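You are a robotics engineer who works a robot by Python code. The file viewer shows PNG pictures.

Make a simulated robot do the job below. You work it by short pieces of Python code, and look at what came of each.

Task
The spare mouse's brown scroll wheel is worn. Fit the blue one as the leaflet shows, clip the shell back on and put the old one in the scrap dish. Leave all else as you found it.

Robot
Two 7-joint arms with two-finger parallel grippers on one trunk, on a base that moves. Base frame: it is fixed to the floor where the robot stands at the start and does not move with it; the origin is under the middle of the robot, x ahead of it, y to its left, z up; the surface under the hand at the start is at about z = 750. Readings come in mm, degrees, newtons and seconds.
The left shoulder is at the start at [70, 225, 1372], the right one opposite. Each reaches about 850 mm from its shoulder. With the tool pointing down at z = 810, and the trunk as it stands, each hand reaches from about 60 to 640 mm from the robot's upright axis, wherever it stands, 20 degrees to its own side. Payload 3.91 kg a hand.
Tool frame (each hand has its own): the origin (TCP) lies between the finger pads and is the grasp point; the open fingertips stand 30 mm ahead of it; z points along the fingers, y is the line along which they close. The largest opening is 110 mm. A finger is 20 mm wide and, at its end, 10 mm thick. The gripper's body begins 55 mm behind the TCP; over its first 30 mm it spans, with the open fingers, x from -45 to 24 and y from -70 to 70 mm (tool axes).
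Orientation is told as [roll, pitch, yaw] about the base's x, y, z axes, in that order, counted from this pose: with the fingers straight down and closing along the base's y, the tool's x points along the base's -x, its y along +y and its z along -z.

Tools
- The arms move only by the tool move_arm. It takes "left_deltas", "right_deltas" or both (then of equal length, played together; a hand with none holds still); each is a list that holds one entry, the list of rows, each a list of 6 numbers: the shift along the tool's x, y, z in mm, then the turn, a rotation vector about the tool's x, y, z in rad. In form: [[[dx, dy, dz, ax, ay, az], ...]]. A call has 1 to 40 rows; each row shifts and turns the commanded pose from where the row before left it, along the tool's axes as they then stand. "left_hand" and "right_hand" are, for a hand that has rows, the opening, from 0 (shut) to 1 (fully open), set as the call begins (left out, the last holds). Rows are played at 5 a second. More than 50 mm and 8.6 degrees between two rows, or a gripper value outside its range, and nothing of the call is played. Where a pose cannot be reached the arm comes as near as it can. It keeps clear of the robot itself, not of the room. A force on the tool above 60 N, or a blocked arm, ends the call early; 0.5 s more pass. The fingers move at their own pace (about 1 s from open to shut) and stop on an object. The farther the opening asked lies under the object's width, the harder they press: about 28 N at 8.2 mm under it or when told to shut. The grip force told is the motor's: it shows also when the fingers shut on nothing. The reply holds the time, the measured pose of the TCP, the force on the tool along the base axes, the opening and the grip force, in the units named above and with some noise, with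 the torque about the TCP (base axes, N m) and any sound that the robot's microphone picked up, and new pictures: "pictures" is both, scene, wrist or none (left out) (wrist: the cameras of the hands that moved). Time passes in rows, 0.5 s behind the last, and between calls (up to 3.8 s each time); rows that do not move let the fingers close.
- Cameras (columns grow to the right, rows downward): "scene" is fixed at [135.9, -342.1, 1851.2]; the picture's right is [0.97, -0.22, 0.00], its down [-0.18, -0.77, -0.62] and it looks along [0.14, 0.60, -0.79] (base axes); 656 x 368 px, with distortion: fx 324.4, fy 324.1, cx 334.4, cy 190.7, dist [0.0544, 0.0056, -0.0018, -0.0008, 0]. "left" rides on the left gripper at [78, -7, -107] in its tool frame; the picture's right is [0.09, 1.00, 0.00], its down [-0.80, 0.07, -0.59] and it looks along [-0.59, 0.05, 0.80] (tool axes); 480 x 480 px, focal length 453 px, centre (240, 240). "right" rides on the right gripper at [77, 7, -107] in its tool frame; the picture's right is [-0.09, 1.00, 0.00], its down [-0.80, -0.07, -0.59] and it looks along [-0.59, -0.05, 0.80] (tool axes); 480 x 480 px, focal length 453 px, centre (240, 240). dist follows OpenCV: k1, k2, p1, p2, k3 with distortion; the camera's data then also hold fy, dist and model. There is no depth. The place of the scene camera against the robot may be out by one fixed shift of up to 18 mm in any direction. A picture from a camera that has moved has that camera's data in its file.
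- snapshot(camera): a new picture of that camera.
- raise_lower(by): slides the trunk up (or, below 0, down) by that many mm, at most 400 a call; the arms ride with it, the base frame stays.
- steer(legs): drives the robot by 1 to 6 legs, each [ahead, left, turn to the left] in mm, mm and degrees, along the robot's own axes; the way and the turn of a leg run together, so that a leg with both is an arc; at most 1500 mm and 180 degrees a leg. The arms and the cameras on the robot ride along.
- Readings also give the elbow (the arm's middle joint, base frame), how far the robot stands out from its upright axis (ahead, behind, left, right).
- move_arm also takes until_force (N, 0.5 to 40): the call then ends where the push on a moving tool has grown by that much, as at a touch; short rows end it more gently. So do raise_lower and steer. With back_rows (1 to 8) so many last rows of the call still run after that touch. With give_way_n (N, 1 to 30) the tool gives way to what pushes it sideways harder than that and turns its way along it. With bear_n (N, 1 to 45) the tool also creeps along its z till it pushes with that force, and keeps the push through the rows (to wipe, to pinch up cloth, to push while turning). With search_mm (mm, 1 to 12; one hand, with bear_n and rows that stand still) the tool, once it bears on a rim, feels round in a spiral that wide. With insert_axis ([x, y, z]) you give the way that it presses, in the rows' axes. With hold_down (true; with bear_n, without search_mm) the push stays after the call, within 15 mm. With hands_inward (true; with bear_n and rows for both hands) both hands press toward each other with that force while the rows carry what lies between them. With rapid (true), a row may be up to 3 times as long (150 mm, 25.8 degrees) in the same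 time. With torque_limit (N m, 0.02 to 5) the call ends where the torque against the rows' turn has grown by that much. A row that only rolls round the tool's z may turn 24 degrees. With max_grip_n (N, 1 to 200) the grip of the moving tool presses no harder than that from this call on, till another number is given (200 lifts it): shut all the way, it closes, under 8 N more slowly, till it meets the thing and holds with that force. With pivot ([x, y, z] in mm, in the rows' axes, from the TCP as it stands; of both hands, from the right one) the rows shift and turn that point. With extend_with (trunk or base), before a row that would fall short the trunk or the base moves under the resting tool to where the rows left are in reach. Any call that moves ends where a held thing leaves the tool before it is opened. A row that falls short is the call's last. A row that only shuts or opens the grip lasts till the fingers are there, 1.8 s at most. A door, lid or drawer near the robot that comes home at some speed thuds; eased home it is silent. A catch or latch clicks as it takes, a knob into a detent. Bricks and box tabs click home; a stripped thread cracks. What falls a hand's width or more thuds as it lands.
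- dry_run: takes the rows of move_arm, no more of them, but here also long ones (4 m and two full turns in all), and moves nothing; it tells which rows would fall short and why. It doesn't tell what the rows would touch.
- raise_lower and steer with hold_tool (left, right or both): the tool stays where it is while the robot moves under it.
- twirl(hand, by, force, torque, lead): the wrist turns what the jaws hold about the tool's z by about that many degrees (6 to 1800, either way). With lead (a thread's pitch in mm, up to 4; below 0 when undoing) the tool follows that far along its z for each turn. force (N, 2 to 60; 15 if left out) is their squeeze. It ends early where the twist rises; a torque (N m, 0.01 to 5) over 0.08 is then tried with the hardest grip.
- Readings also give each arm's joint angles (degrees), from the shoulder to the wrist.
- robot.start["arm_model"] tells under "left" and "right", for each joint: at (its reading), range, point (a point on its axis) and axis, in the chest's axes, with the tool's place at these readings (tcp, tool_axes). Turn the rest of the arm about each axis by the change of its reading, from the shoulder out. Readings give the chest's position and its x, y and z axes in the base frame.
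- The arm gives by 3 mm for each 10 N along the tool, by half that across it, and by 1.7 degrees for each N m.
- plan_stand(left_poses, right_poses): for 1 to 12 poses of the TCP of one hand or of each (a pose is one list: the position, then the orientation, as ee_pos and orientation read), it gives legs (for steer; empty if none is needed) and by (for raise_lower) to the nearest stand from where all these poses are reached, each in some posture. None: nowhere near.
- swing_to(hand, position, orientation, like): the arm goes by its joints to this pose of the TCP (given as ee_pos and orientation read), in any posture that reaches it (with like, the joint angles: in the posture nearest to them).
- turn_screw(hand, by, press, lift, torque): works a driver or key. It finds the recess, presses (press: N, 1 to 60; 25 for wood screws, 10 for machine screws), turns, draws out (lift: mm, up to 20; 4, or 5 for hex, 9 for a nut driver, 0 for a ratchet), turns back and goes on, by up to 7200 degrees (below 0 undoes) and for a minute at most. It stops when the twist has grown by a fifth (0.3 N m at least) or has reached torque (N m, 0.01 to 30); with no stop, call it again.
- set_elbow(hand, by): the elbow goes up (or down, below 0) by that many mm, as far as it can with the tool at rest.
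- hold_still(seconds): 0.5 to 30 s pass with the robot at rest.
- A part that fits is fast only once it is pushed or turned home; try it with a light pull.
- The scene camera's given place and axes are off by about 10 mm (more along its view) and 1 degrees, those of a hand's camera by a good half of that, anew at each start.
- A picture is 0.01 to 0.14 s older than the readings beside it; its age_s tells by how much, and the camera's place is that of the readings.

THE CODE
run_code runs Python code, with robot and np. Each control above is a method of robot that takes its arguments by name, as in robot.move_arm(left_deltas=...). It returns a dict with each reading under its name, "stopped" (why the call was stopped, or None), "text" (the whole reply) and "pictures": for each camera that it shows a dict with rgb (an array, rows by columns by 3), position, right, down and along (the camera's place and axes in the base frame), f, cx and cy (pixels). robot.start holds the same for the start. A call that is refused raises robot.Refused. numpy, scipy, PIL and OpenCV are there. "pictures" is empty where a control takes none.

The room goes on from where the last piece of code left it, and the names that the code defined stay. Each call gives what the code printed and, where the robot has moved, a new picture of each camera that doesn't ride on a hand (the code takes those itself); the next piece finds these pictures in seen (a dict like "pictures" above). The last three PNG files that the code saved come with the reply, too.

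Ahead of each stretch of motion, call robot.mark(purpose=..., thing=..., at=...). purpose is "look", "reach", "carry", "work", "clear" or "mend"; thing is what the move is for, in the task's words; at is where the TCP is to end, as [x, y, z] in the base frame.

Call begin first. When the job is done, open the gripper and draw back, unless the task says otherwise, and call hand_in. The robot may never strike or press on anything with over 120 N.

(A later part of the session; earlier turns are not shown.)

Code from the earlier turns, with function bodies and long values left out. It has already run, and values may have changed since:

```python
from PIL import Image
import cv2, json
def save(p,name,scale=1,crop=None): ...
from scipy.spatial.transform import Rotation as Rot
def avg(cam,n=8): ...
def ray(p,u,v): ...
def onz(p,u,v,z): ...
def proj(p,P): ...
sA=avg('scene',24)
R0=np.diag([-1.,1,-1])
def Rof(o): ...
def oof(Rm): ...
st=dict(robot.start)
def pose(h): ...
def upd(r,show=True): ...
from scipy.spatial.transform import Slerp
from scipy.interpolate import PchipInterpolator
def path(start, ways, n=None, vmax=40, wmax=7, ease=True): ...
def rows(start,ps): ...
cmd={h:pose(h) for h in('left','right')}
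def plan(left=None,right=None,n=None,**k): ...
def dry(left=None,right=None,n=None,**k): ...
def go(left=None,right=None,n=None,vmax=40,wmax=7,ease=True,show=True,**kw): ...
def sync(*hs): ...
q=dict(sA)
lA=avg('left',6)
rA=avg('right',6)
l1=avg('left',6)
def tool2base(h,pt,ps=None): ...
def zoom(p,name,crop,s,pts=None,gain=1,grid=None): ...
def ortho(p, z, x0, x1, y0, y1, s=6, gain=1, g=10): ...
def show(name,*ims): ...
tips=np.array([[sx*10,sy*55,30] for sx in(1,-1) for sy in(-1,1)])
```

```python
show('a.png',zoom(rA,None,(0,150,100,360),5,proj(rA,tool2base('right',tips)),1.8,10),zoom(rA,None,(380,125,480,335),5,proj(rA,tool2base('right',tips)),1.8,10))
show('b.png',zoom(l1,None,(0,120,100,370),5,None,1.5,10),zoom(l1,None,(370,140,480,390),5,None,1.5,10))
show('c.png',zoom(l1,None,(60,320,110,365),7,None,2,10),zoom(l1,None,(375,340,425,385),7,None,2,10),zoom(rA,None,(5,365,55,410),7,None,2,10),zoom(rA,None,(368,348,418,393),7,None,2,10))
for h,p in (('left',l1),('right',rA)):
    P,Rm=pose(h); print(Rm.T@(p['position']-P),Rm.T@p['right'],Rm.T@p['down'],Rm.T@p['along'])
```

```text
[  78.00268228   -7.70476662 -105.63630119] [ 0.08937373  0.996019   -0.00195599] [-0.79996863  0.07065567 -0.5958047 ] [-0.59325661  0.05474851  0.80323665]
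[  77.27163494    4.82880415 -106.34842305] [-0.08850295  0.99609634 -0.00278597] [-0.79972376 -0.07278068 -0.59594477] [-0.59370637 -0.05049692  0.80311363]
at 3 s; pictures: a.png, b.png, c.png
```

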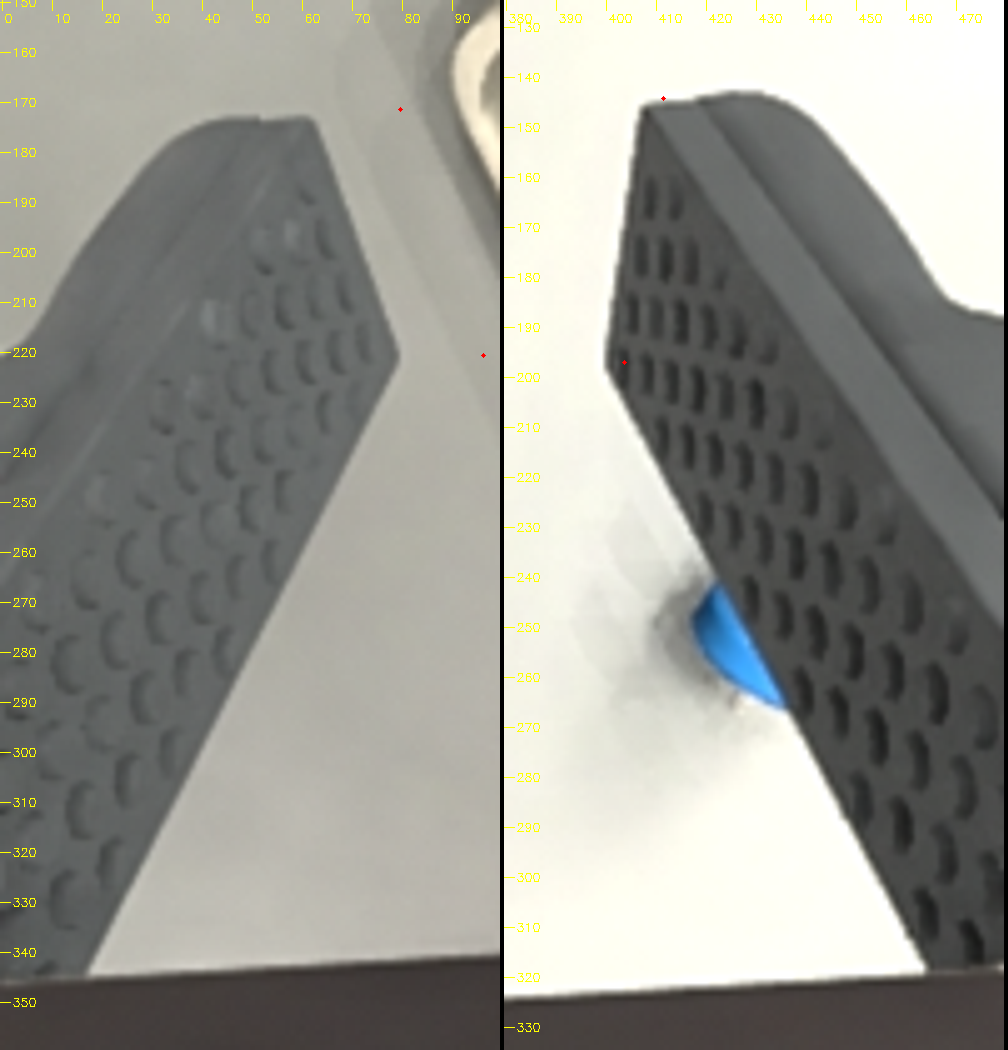

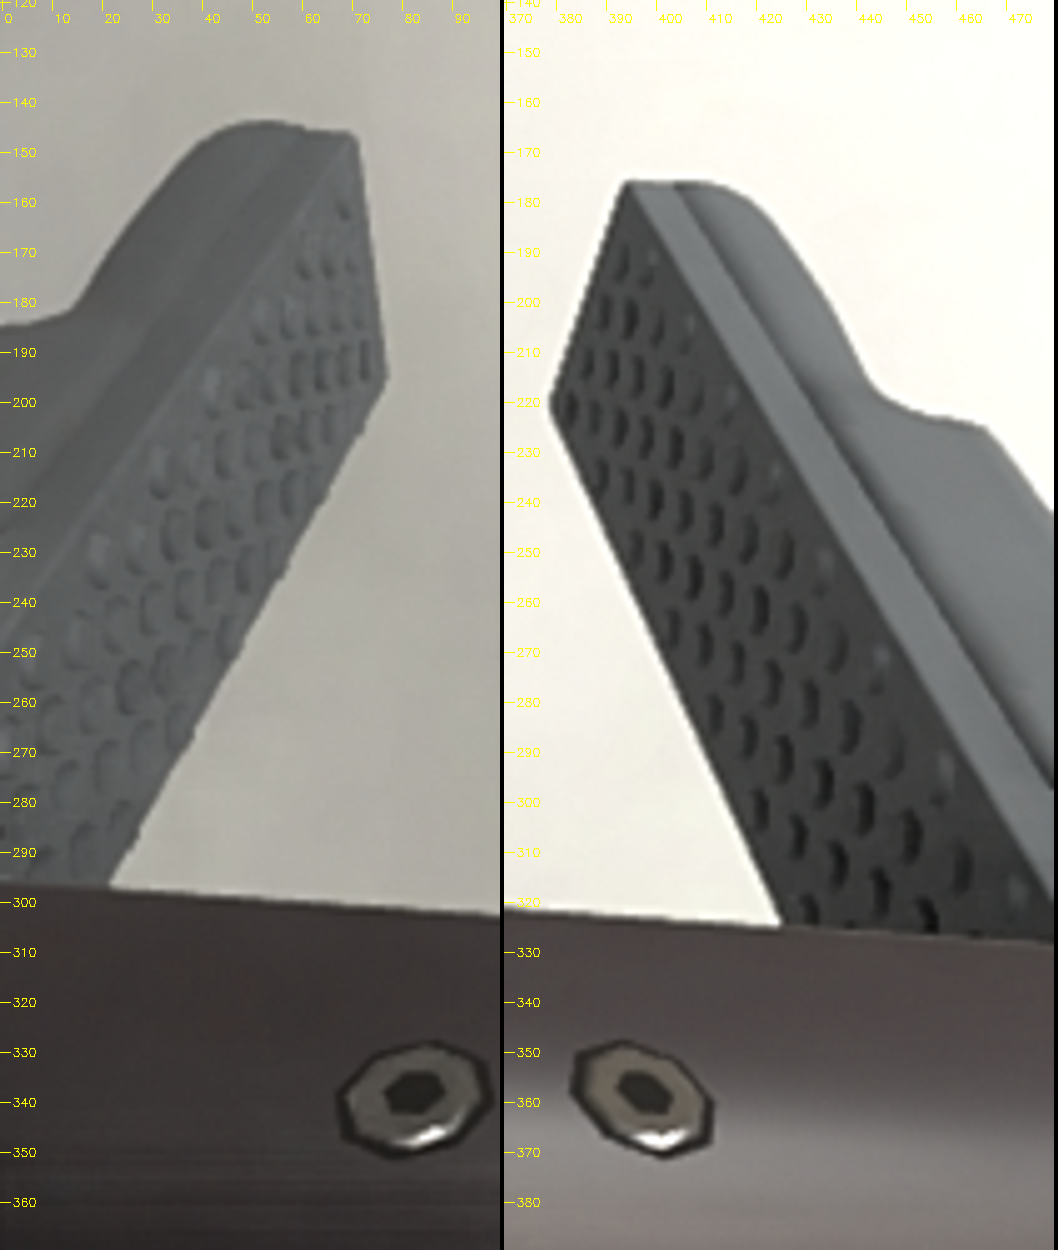

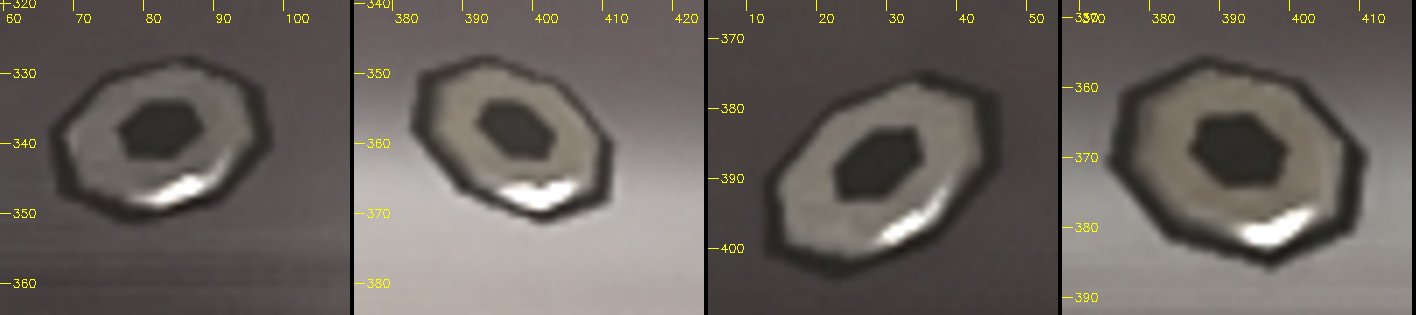

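```python
from scipy.ndimage import map_coordinates, gaussian_filter
from scipy.optimize import least_squares
def edge(p,a,b,n=20,w=3.,t0=.12,t1=.88,ch=None):
    g=p['rgb'].mean(2) if ch is None else ch
    a,b=np.array(a,float),np.array(b,float); d=(b-a)/np.linalg.norm(b-a); nn=np.array([-d[1],d[0]]); out=[]
    s=np.arange(-w,w+.01,.1)
    for t in np.linspace(t0,t1,n):
        c=a+t*(b-a); q=c+s[:,None]*nn
        v=map_coordinates(g,[q[:,1],q[:,0]],order=3,mode='nearest'); gr=np.abs(np.gradient(v)); i=gr.argmax()
        m=(np.abs(s-s[i])<1.0); out.append(c+nn*(gr[m]**2@s[m])/np.sum(gr[m]**2))
    return np.array(out)
obs={'left':dict(p=l1,tipm=edge(l1,(71,147),(77,195)),tipp=edge(l1,(393.3,176),(378.5,220)),farm=edge(l1,(77,196),(21,297)),farp=edge(l1,(378.5,221),(425,324)),
   nearp=edge(l1,(394,176),(479,317),w=2.5),body=edge(l1,(25,297),(420,324.5)),sm=(82.5,338.2),sp=(397.8,358.3),tn=[(60,145.4),(68,145.8),(397,175.6),(402,175.7)]),
 'right':dict(p=rA,tipm=edge(rA,(62.5,174),(79.5,220)),tipp=edge(rA,(407,146),(399.5,197)),farm=edge(rA,(79.5,222),(17,344)),farp=np.vstack([edge(rA,(400,199),(420,237),n=8),edge(rA,(438,271),(464,318),n=10)]),
   nearp=edge(rA,(407.5,146),(479,249),w=2.5),body=edge(rA,(20,345),(460,319)),sm=(29,388),sp=(392.6,369),tn=[(54,173.2),(59,172.9),(410,145),(416,144.5)])}
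nom={'left':(np.array([78,-7,-107.]),np.array([[0.0894,0.996,-0.001],[-0.8,0.0707,-0.5955],[-0.593,0.0542,0.8035]])),
     'right':(np.array([77,7,-107.]),np.array([[-0.0885,0.996,-0.002],[-0.8,-0.0717,-0.5955],[-0.5935,-0.052,0.803]]))}
for h in nom:
    U,_,V=np.linalg.svd(nom[h][1]); nom[h]=(nom[h][0],U@V)
def camT(h,x): 
    A=nom[h][1]@Rot.from_rotvec(np.radians(x[3:6])).as_matrix().T
    return dict(position=nom[h][0]+x[:3],right=A[0],down=A[1],along=A[2],f=452.9,cx=239.5,cy=239.5)
def ld(c,A,B,pts):
    a,b=proj(c,A),proj(c,B); d=(b-a)/np.linalg.norm(b-a); q=np.array(pts)-a
    return q[:,0]*d[1]-q[:,1]*d[0]
def res(x,verbose=False):
    w,w2,sx,sy,sz,ex,ez,zt,Y=x[12:21]; out=[]
    for i,h in enumerate(('left','right')):
        c=camT(h,x[6*i:6*i+6]); o=obs[h]
        rr=dict(tipm=ld(c,[w,-Y,zt],[-w,-Y,zt],o['tipm']),tipp=ld(c,[w,Y,zt],[-w,Y,zt],o['tipp']),
          farm=ld(c,[-w,-Y,zt],[-w2,-Y,-20],o['farm']),farp=ld(c,[-w,Y,zt],[-w2,Y,-20],o['farp']),nearp=ld(c,[w,Y,zt],[w2,Y,-20],o['nearp']),
          body=ld(c,[ex,-30,ez],[ex,30,ez],o['body']),tn=ld(c,[w,-Y,zt],[w,Y,zt],o['tn']),
          s=np.r_[proj(c,[sx,-sy,sz])-o['sm'],proj(c,[sx,sy,sz])-o['sp']])
        for k,v in rr.items():
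            if verbose: print(h,k,v.mean().round(2),v.std().round(2))
            out+=list(v/(0.3*np.sqrt(len(v)/3)))
        out+=list(x[6*i:6*i+3]/4)+list(x[6*i+3:6*i+6]/0.6)
    out+=[(w-10)/1,(w2-w)/0.5,(ex-24)/2,(ez+55)/5,(zt-30)/.5,(Y-55)/.2]
    return np.array(out)
x0=np.r_[np.zeros(12),10,10,24,25,-62,24,-55,30,55]
f=least_squares(res,x0,loss='soft_l1'); print(f.x.round(2)); res(f.x,True)
print(np.sqrt(np.diag(np.linalg.inv(f.jac.T@f.jac))).round(2))
```

```text
[ 2.700e-01  6.000e-01 -3.110e+00 -1.600e-01  5.000e-01 -6.500e-01
 -2.920e+00  2.130e+00  6.080e+00  3.300e-01  9.000e-02  4.000e-02
  9.550e+00  9.670e+00  2.348e+01  2.462e+01 -6.316e+01  2.307e+01
 -5.491e+01  2.998e+01  5.502e+01]
left tipm 0.05 0.1
left tipp -0.07 0.1
left farm 0.01 0.21
left farp -0.03 0.07
left nearp 0.02 0.17
left body -0.02 0.12
left tn -0.03 0.17
left s -0.0 0.11
right tipm -0.02 0.07
right tipp -0.08 0.12
right farm -0.04 0.08
right farp -0.01 0.06
right nearp 0.18 0.22
right body 0.01 0.07
right tn -0.12 0.05
right s -0.01 0.08
[0.36 0.17 0.73 0.05 0.12 0.05 0.34 0.21 0.7  0.06 0.12 0.06 0.07 0.06
 0.65 0.31 0.78 0.97 1.07 0.5  0.2 ]
at 3 s; pictures: none, as the robot has not moved
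```

```python
calx=f.x.copy()
CAL={h:camT(h,calx[6*i:6*i+6]) for i,h in enumerate(('left','right'))}
for k in range(4):
    s=robot.snapshot(camera='left'); p=s['pictures']['left']; print(p['position'],p['along'])
print(s['text'],s['taken'])
def toolfromcam(h,p):
    A=np.array([p['right'],p['down'],p['along']]); U,_,V=np.linalg.svd(A); A=U@V
    Rm=A.T@nom[h][1]; return p['position']-Rm@nom[h][0],Rm
def fix(h,p,ps=None):
    P,Rm=ps or toolfromcam(h,p); c=CAL[h]; q=dict(p)
    q.update(position=P+Rm@c['position'],right=Rm@c['right'],down=Rm@c['down'],along=Rm@c['along'],cx=239.5,cy=239.5,tool=(P,Rm)); return q
for h,p in(('left',lA),('left',l1),('right',rA)):
    P,Rm=toolfromcam(h,p); print(h,P.round(1),oof(Rm).round(2))
L0=fix('left',lA); L1=fix('left',l1); RA=fix('right',rA)
show('b.png',ortho(L1,752,310,460,210,310,5),ortho(L0,752,310,460,210,310,5),ortho(L1,785,310,460,210,310,5))
sB=avg('scene',12)
def tri(*obs):
    A=np.zeros((3,3));b=np.zeros(3)
    for p,(u,v) in obs:
        d=ray(p,u,v); M=np.eye(3)-np.outer(d,d); A+=M; b+=M@p['position']
    X=np.linalg.solve(A,b); return X,[np.round(proj(p,X)-uv,1) for p,uv in obs]
print(tri((L1,(602/2.5-.5,491/2.5-.5)),(sA,(335+350/10-.5,205+216/10-.5))))
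```

```text
[289.2 237.3 972.9] [ 0.5712  0.1742 -0.8022]
[289.2 237.3 972.9] [ 0.5712  0.1742 -0.8022]
[289.2 237.3 972.9] [ 0.5712  0.1742 -0.8022]
[289.2 237.3 972.9] [ 0.5712  0.1742 -0.8022]
taken 
left [384.1 449.1 955.8] [-0.02  0.07 -0.08]
left [364.4 260.1 866.1] [ 0.04 -0.12 11.71]
right [374.8  13.5 917.3] [-0.13  0.18  0.  ]
(array([415.6922045 , 281.89307869, 764.48135836]), [array([ 4.2, 13.7]), array([-1.1,  1.7])])
at 3 s; pictures: b.png
```

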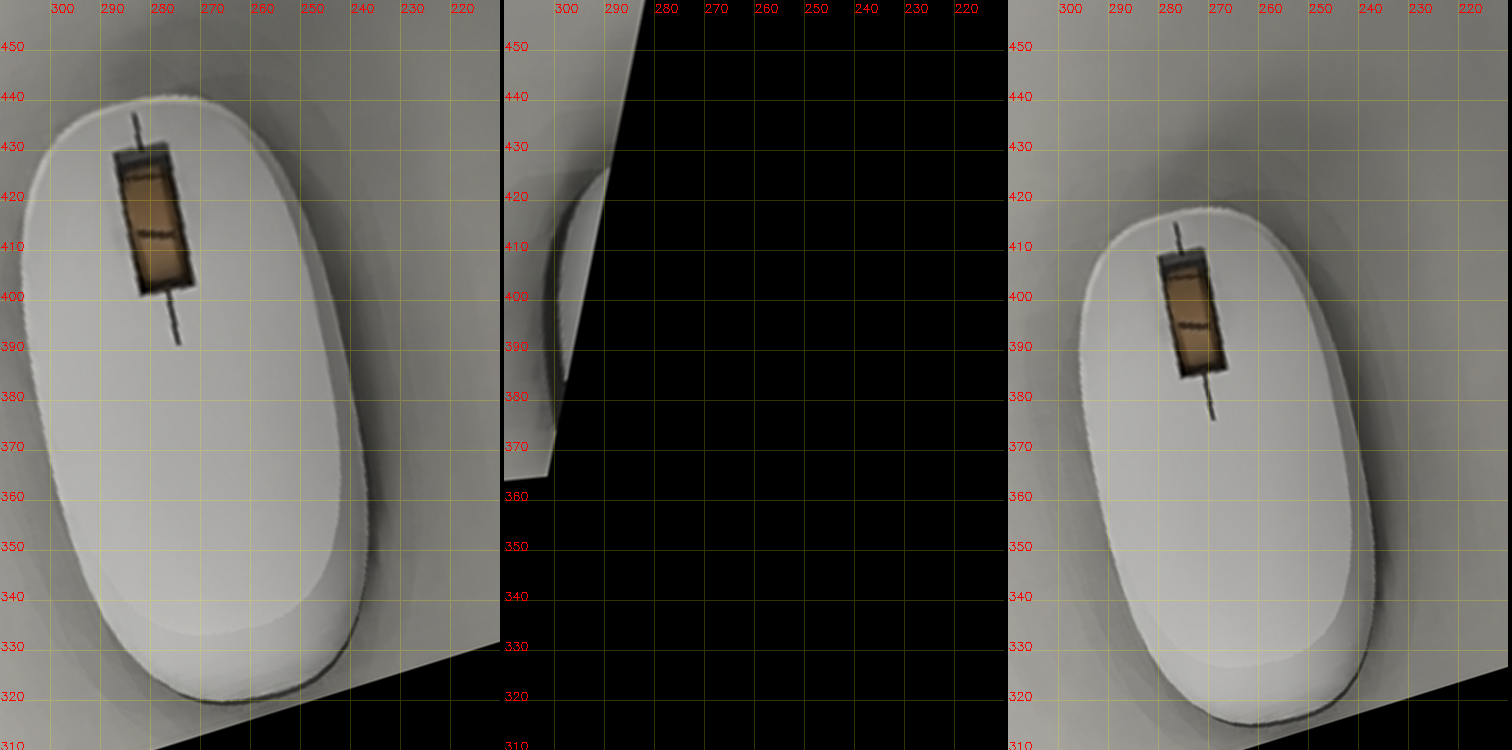

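```python
def cam(h,n=4):
    p=fix(h,avg(h,n)); return p
def csync(*hs):
    for h in hs or('left','right'):
        cmd[h]=toolfromcam(h,robot.snapshot(camera=h)['pictures'][h]); print(h,cmd[h][0].round(1),oof(cmd[h][1]).round(2))
csync()
robot.mark(purpose='reach',thing="the mouse's shell",at=[371,268,790])
r=go(left=[([371,268,812],[0,0,11.7])],left_hand=0.8,vmax=25)
L2=cam('left',6); print(L2['tool'][0],oof(L2['tool'][1])); save(L2,'l.png',2.5)
show('a.png',zoom(L1,None,(210,145,270,240),9,None,1.3,10),zoom(L2,None,(190,170,280,310),6,None,1.3,10))
```

```text
left [364.4 260.1 866.1] [ 0.04 -0.12 11.71]
right [374.4  13.4 917.6] [-0.17  0.25 -0.  ]
time: 4.1
left_ee_pos: [372.8, 266.6, 813.0]
left_orientation: [-0.1, -0.1, 12.1]
left_wrist_force: [-0.3, 0.2, 1.1]
left_wrist_torque: [-0.02, -0.02, -0.02]
left_grip_width: 88.3
left_finger_force: 0.1
left_joint angles: [-12.1, -4.9, 5.6, 94.3, 23.5, -80.8, -17.5]
left_elbow: [26.6, 199.8, 1076.7]
right_ee_pos: [375.1, 15.4, 918.0]
right_orientation: [-0.2, 0.2, 0.0]
right_wrist_force: [0.6, -0.1, 0.2]
right_wrist_torque: [-0.03, -0.02, -0.03]
right_grip_width: 110.0
right_finger_force: 0.0
right_joint angles: [1.5, -0.5, -39.4, 97.5, 3.1, -99.0, 36.4]
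right_elbow: [94.8, -206.5, 1073.9]
left joints allow a turn about the tool's z of: [290.0, -40.0]
trunk travel left (down, up): [-867.0, 73.0]
robot x, y, heading: [2.5, -2.7, 0.1]
stands out: [427.0, 265.0, 327.0, 290.0]
chest position: [3.3, 1.0, 1372.1]
chest axes: [[1.0, 0.0, -0.0024], [0.0, 1.0, -0.0007], [0.0024, 0.0007, 1.0]]
[373.07746607 265.84524841 812.62205086] [-0.15285975 -0.02962565 12.19032344]
at 4 s; pictures: scene, l.png, a.png
```

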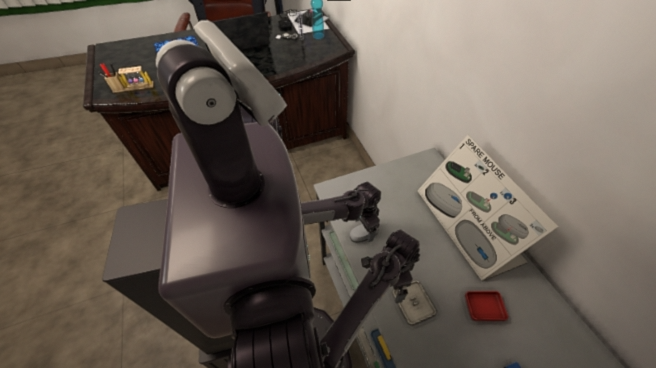

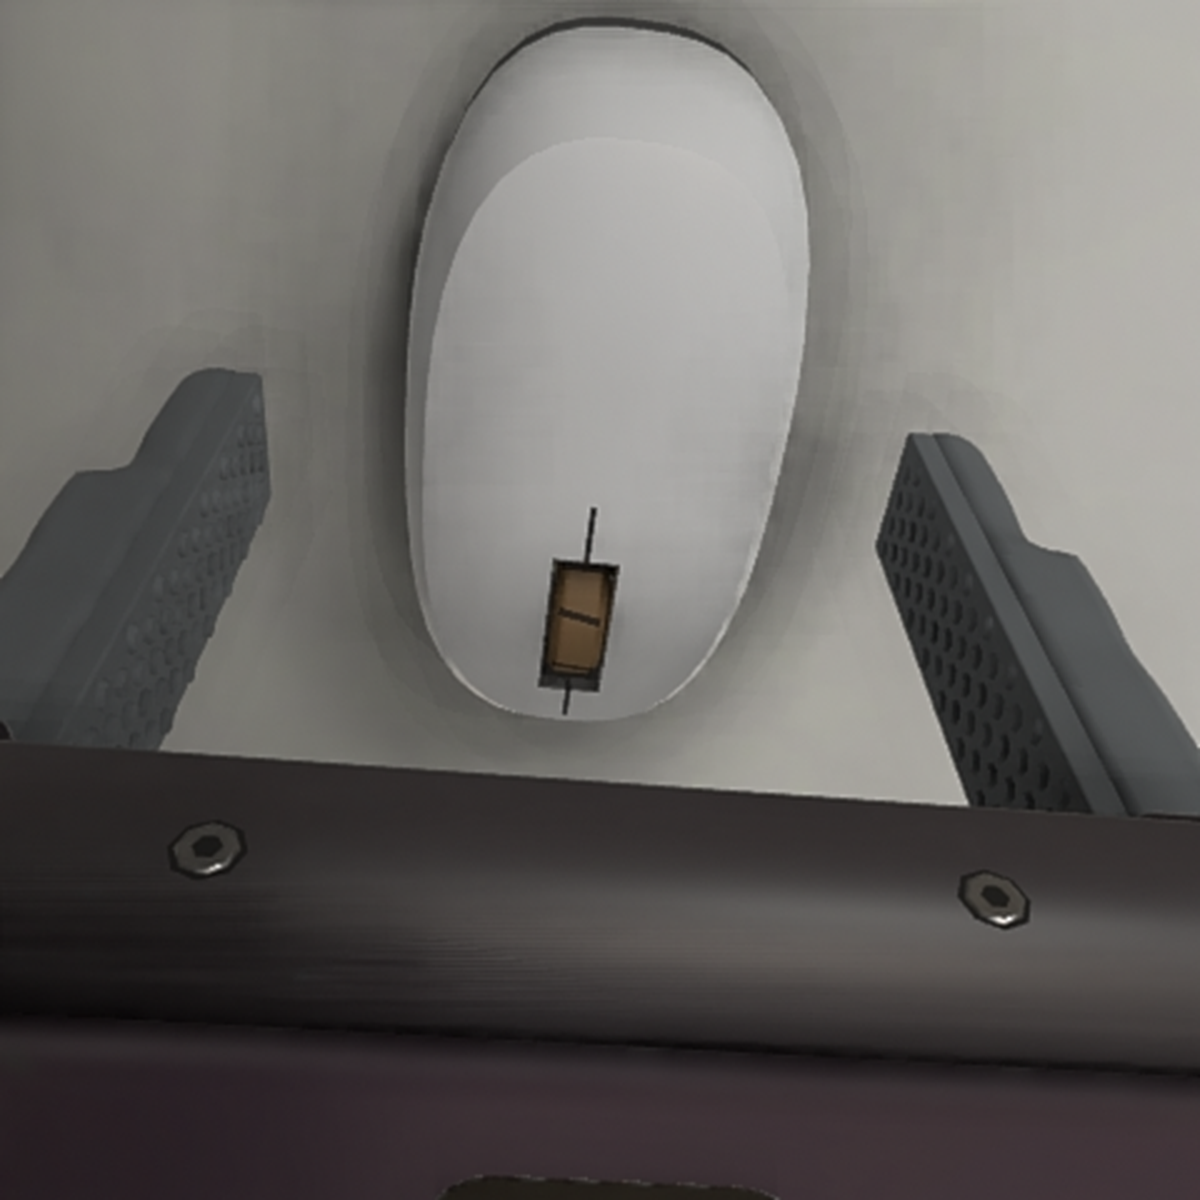

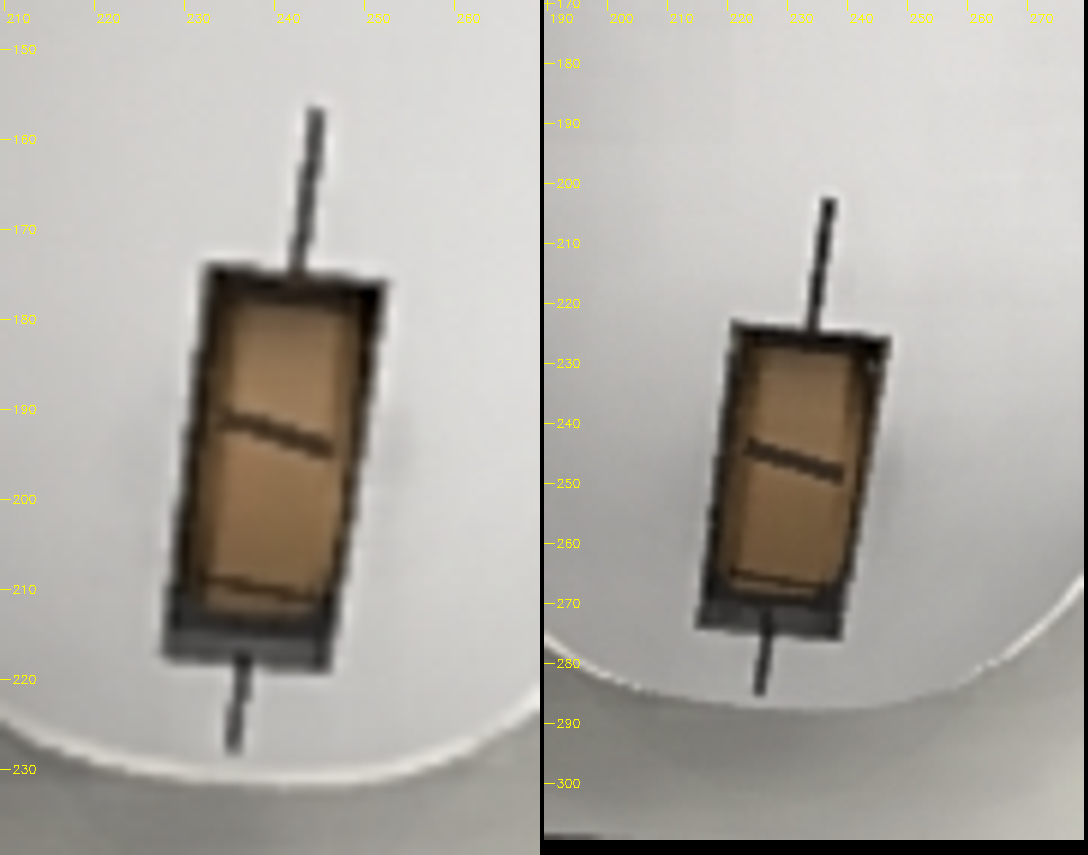

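```python
pr=[((244.7,156.4),(237.0,202.4)),((232,173.7),(220.7,222.9)),((252.6,175.6),(247.2,225.8)),((227.5,217.7),(214.6,274)),((246.2,219.3),(239.1,276.3)),((235.4,228.3),(225.3,285.4)),((240.4,192.9),(231,246.3))]
for a,b in pr:
    X,e=tri((L1,a),(L2,b)); print(X.round(1),e)
ims=[]
for z in (745,750,755):
    a=ortho(L1,z,305,365,225,305,6); b=ortho(L2,z,305,365,225,305,6); ims.append(np.vstack([a,b]))
show('a.png',*ims)
show('b.png',ortho(L1,778,310,460,210,310,5),ortho(L2,778,310,460,210,310,5))
```

```text
[368.4 265.9 801.3] [array([-0.6, -0.1]), array([0.8, 0.1])]
[379.1 263.6 798.7] [array([-0.4, -0.1]), array([0.5, 0.1])]
[377.  272.3 799.5] [array([-0.7, -0.1]), array([0.9, 0.1])]
[404.7 268.9 794.2] [array([-0.8, -0.2]), array([1. , 0.2])]
[403.  277.9 794.2] [array([-0.6, -0.1]), array([0.8, 0.1])]
[411.6 275.1 791. ] [array([-0.7, -0.1]), array([0.8, 0.1])]
[387.4 269.9 798.5] [array([-0.7, -0.1]), array([1. , 0.2])]
at 4 s; pictures: a.png, b.png
```

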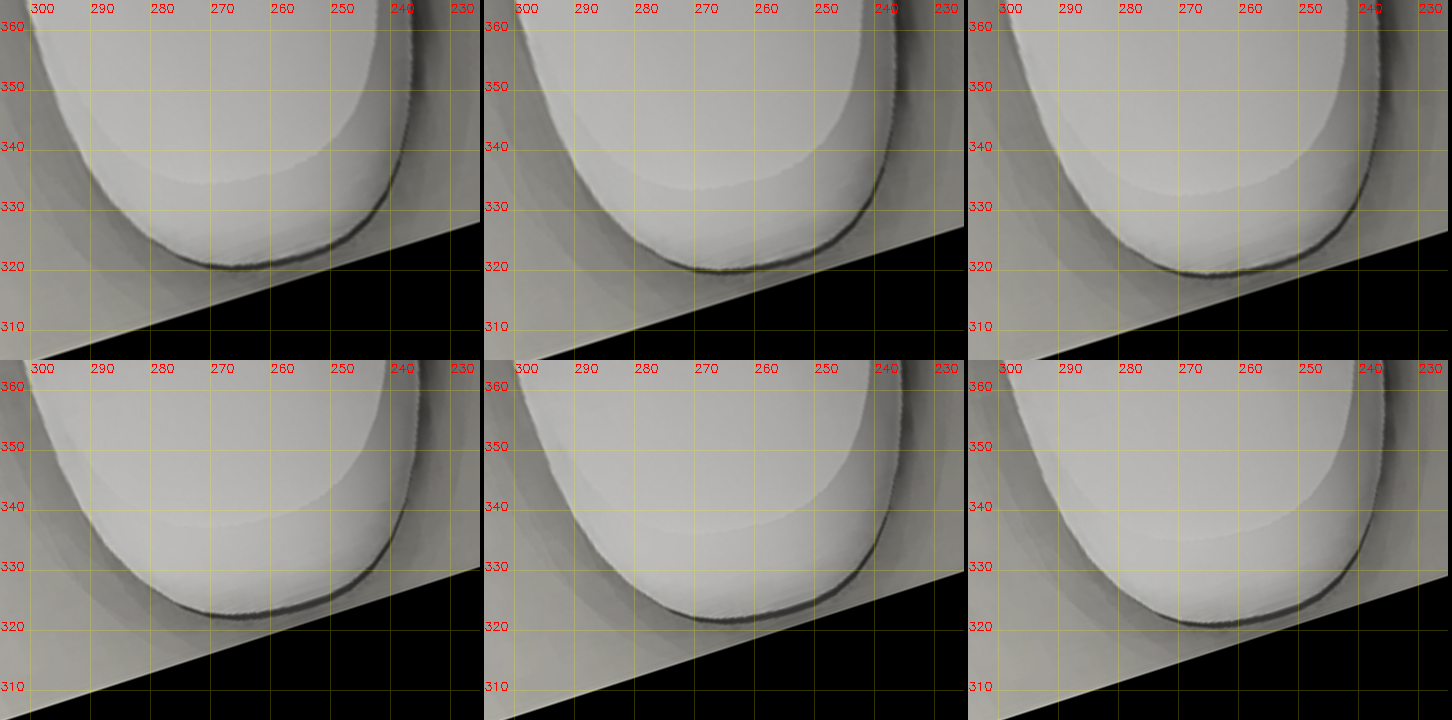

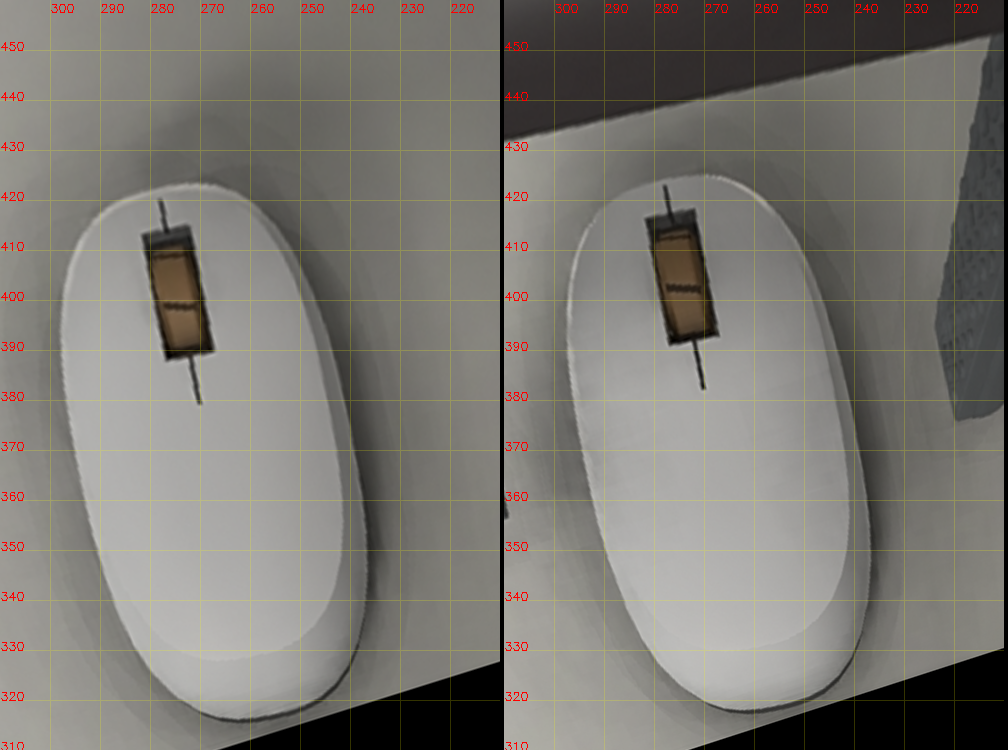

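```python
def orth0(p,z,x0,x1,y0,y1,s=6):
    X=x1-(np.arange(int((x1-x0)*s))+.5)/s; Y=y1-(np.arange(int((y1-y0)*s))+.5)/s
    XX,YY=np.meshgrid(X,Y,indexing='ij'); uv=proj(p,np.stack([XX,YY,np.full_like(XX,z)],-1)).astype('float32')
    return cv2.remap(p['rgb'].mean(2).astype('float32'),uv[...,0],uv[...,1],cv2.INTER_CUBIC)
for z in (770,780,790,800):
    c1=onz(L1,240.4,192.9,z); c2=onz(L2,231,246.3,z)
    a=orth0(L1,z,c1[0]-24,c1[0]+20,c1[1]-12,c1[1]+12); b=orth0(L2,z,c2[0]-24,c2[0]+20,c2[1]-12,c2[1]+12)
    cc,W=cv2.findTransformECC(a,b,np.eye(2,3,dtype='float32'),cv2.MOTION_AFFINE,(3,200,1e-6),None,5)
    print(z,round(cc,4),W.round(3).tolist(),(c2-c1).round(1))
# outline width across the mouse
def prof(p,z,c,yaw,xs):
    ex=np.array([np.cos(yaw),np.sin(yaw),0]);ey=np.array([-np.sin(yaw),np.cos(yaw),0]); out=[]
    for x in xs:
        s=np.arange(-38,38,.05); P=np.r_[c,z]+x*ex+s[:,None]*ey; uv=proj(p,P)
        v=map_coordinates(p['rgb'].mean(2),[uv[:,1],uv[:,0]],order=3); g=np.gradient(v)
        out.append((x,round(s[np.where(s<-15,g,-9).argmax()],2),round(s[np.where(s>15,g,9).argmin()],2)))
    return out
for z in (755,770):
  for p in (L1,L2): print(z,prof(p,z,[371,268],np.radians(11.7),[-40,-30,-20,-10,0,10,20,30]))
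```

```text
770 0.9743 [[1.0369999408721924, -0.004999999888241291, -2.7239999771118164], [-0.00800000037997961, 1.0199999809265137, -0.12099999934434891]] [4.8 0.1 0. ]
780 0.9735 [[1.0190000534057617, -0.004000000189989805, -1.3919999599456787], [-0.008999999612569809, 1.0010000467300415, 2.135999917984009]] [ 3.2 -0.2  0. ]
790 0.9712 [[0.996999979019165, -0.004000000189989805, 0.22599999606609344], [-0.014000000432133675, 0.9800000190734863, 5.074999809265137]] [ 1.5 -0.4  0. ]
800 0.9687 [[0.9729999899864197, -0.004999999888241291, 2.0239999294281006], [-0.014000000432133675, 0.953000009059906, 8.246000289916992]] [-0.2 -0.7  0. ]
755 [(-40, np.float64(-21.6), np.float64(22.6)), (-30, np.float64(-25.65), np.float64(27.35)), (-20, np.float64(-28.05), np.float64(29.65)), (-10, np.float64(-29.2), np.float64(30.7)), (0, np.float64(-29.8), np.float64(31.15)), (10, np.float64(-29.95), np.float64(31.35)), (20, np.float64(-29.75), np.float64(31.1)), (30, np.float64(-26.0), np.float64(30.6))]
755 [(-40, np.float64(-21.4), np.float64(20.9)), (-30, np.float64(-26.2), np.float64(26.3)), (-20, np.float64(-29.0), np.float64(29.2)), (-10, np.float64(-30.5), np.float64(30.65)), (0, np.float64(-31.15), np.float64(31.6)), (10, np.float64(-31.45), np.float64(31.7)), (20, np.float64(-31.4), np.float64(31.6)), (30, np.float64(-30.9), np.float64(31.3))]
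770 [(-40, np.float64(-22.5), np.float64(22.1)), (-30, np.float64(-25.95), np.float64(25.5)), (-20, np.float64(-27.7), np.float64(27.3)), (-10, np.float64(-28.4), np.float64(28.25)), (0, np.float64(-25.1), np.float64(28.3)), (10, np.float64(-28.7), np.float64(28.2)), (20, np.float64(-28.3), np.float64(27.8)), (30, np.float64(-26.95), np.float64(26.55))]
770 [(-40, np.float64(-22.2), np.float64(20.45)), (-30, np.float64(-26.05), np.float64(24.4)), (-20, np.float64(-28.05), np.float64(26.55)), (-10, np.float64(-28.95), np.float64(27.65)), (0, np.float64(-29.25), np.float64(27.95)), (10, np.float64(-29.45), np.float64(28.0)), (20, np.float64(-28.95), np.float64(27.6)), (30, np.float64(-28.05), np.float64(26.65))]
at 4 s; pictures: none, as the robot has not moved
```

```python
csync('left')
r=go(left=[([373,267.7,792],[0,0,11.9])],left_hand=0.66,vmax=12,show=False)
print(st['left_ee_pos'],st['left_wrist_force'],r['stopped'])
L3=cam('left',4); print(L3['tool'][0],oof(L3['tool'][1])); save(L3,'l.png',2)
for z in (775,): print(z,prof(L3,z,L3['tool'][0][:2],np.radians(oof(L3['tool'][1])[2]),[-40,-30,-20,-10,0]))
```

```text
left [373.1 265.8 812.6] [-0.15 -0.03 12.19]
[371.4, 270.0, 790.9] [0.2, 0.4, -0.1] None
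[372.89090656 269.05859394 791.99517132] [-0.1102047   0.14095246 11.57861706]
775 [(-40, np.float64(-22.65), np.float64(21.15)), (-30, np.float64(-25.85), np.float64(24.2)), (-20, np.float64(-27.3), np.float64(25.95)), (-10, np.float64(-25.3), np.float64(26.75)), (0, np.float64(-28.0), np.float64(26.85))]
at 5 s; pictures: scene, l.png
```

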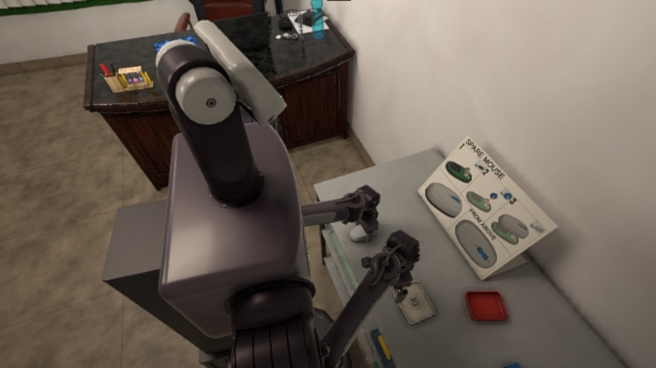

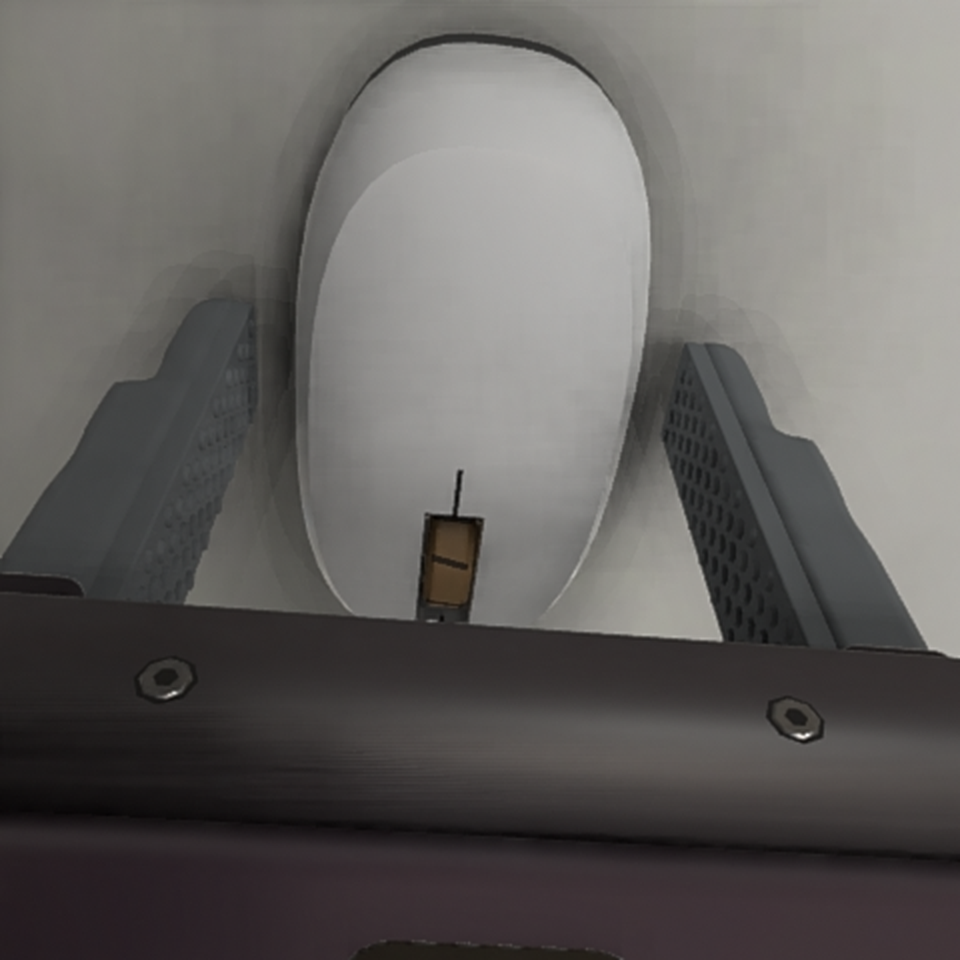

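```python
Z=[0.]*6
csync('left')
robot.mark(purpose='work',thing="the mouse's shell",at=[373,269,807])
r=upd(robot.move_arm(left_deltas=[[Z]*6],left_hand=0.0,max_grip_n=20),False)
print(st['left_ee_pos'],st['left_wrist_force'],st['left_grip_width'],st['left_finger_force'],[l for l in r['text'].split('\n') if 'ound' in l or 'mean' in l])
L4=cam('left',4); print(L4['tool'][0],oof(L4['tool'][1]))
r=upd(robot.move_arm(left_deltas=[[[0,0,-3,0,0,0]]*5],until_force=25))
L5=cam('left',4); print(L5['tool'][0],oof(L5['tool'][1]))
show('a.png',zoom(L4,None,(80,0,400,320),2),zoom(L5,None,(80,0,400,320),2))
```

```text
left [372.9 269.1 792. ] [-0.11  0.14 11.58]
[371.1, 269.5, 791.0] [-0.1, 0.1, 0.1] 57.5 16.2 ['left_mean force: [-0.06, 0.05, 0.22]', 'right_mean force: [-0.12, 0.09, 0.09]']
[371.75649328 269.78032429 792.75720886] [-0.08462365  0.02393087 11.67873306]
time: 10.1
left_ee_pos: [371.6, 269.7, 805.9]
left_orientation: [0.0, 0.0, 11.7]
left_wrist_force: [-0.2, -0.4, -0.6]
left_wrist_torque: [0.05, -0.03, 0.01]
left_grip_width: 54.8
left_finger_force: 15.5
left_joint angles: [-11.7, -5.2, 6.6, 93.2, 22.5, -80.1, -18.0]
left_elbow: [27.6, 199.6, 1074.5]
right_ee_pos: [375.1, 15.5, 917.9]
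right_orientation: [-0.2, 0.2, 0.0]
right_wrist_force: [-0.9, -0.2, -0.4]
right_wrist_torque: [-0.02, -0.02, 0.05]
right_grip_width: 110.0
right_finger_force: 0.1
right_joint angles: [1.5, -0.5, -39.4, 97.5, 3.1, -99.0, 36.4]
right_elbow: [94.8, -206.5, 1073.9]
left joints allow a turn about the tool's z of: [290.0, -40.0]
trunk travel left (down, up): [-867.0, 73.0]
robot x, y, heading: [2.5, -2.7, 0.1]
stands out: [427.0, 265.0, 329.0, 289.0]
chest position: [3.3, 1.0, 1372.0]
chest axes: [[1.0, 0.0, -0.0024], [0.0, 1.0, -0.0007], [0.0024, 0.0007, 1.0]]
[373.72990716 270.05782073 806.34304574] [-0.12510718  0.10438284 11.66493931]
at 10 s; pictures: scene, a.png
```

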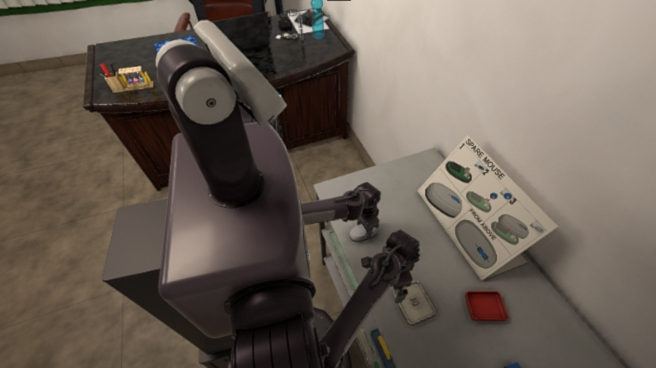

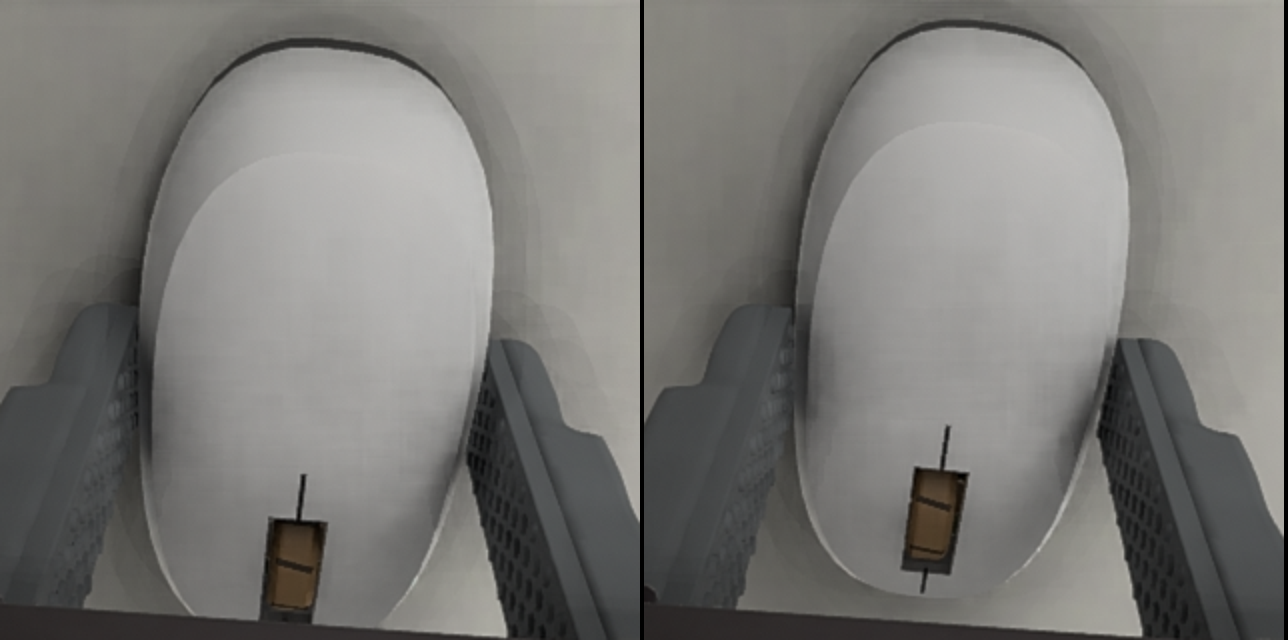

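```python
def refix(h,p,pos,ori): return fix(h,p,(np.array(pos,float),Rof(ori)))
L1=refix('left',L1,[364.2,260.7,867.4],[0.02,-0.11,11.7]);L2=refix('left',L2,[372.8,266.6,813.0],[-0.12,-0.06,12.15])
L3=refix('left',L3,[371.4,270,790.9],[-0.1,0.1,11.6]);L4=refix('left',L4,[371.1,269.5,791],[-0.08,0.03,11.68]);L5=refix('left',L5,[371.6,269.7,805.9],[-0.06,0.05,11.68])
show('b.png',*[ortho(p,783,310,430,230,305,5) for p in(L2,L3,L4,L5)])
show('a.png',zoom(L4,None,(120,130,190,260),6,gain=1.4),zoom(L5,None,(120,130,190,260),6,gain=1.4),zoom(L4,None,(290,150,350,280),6,gain=1.4),zoom(L5,None,(290,150,350,280),6,gain=1.4))
sC=avg('scene',10)
show('c.png',zoom(sB,None,(335,200,395,255),10,gain=1.3),zoom(sC,None,(335,200,395,255),10,gain=1.3))
print(r.keys(), r['stopped'])
```

```text
dict_keys(['stopped', 'text', 'time', 'left_ee_pos', 'left_orientation', 'left_wrist_force', 'left_wrist_torque', 'left_grip_width', 'left_finger_force', 'left_joint angles', 'left_elbow', 'right_ee_pos', 'right_orientation', 'right_wrist_force', 'right_wrist_torque', 'right_grip_width', 'right_finger_force', 'right_joint angles', 'right_elbow', "left joints allow a turn about the tool's z of", 'trunk travel left (down, up)', 'robot x, y, heading', 'stands out', 'chest position', 'chest axes', 'pictures']) None
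at 10 s; pictures: b.png, a.png, c.png
```

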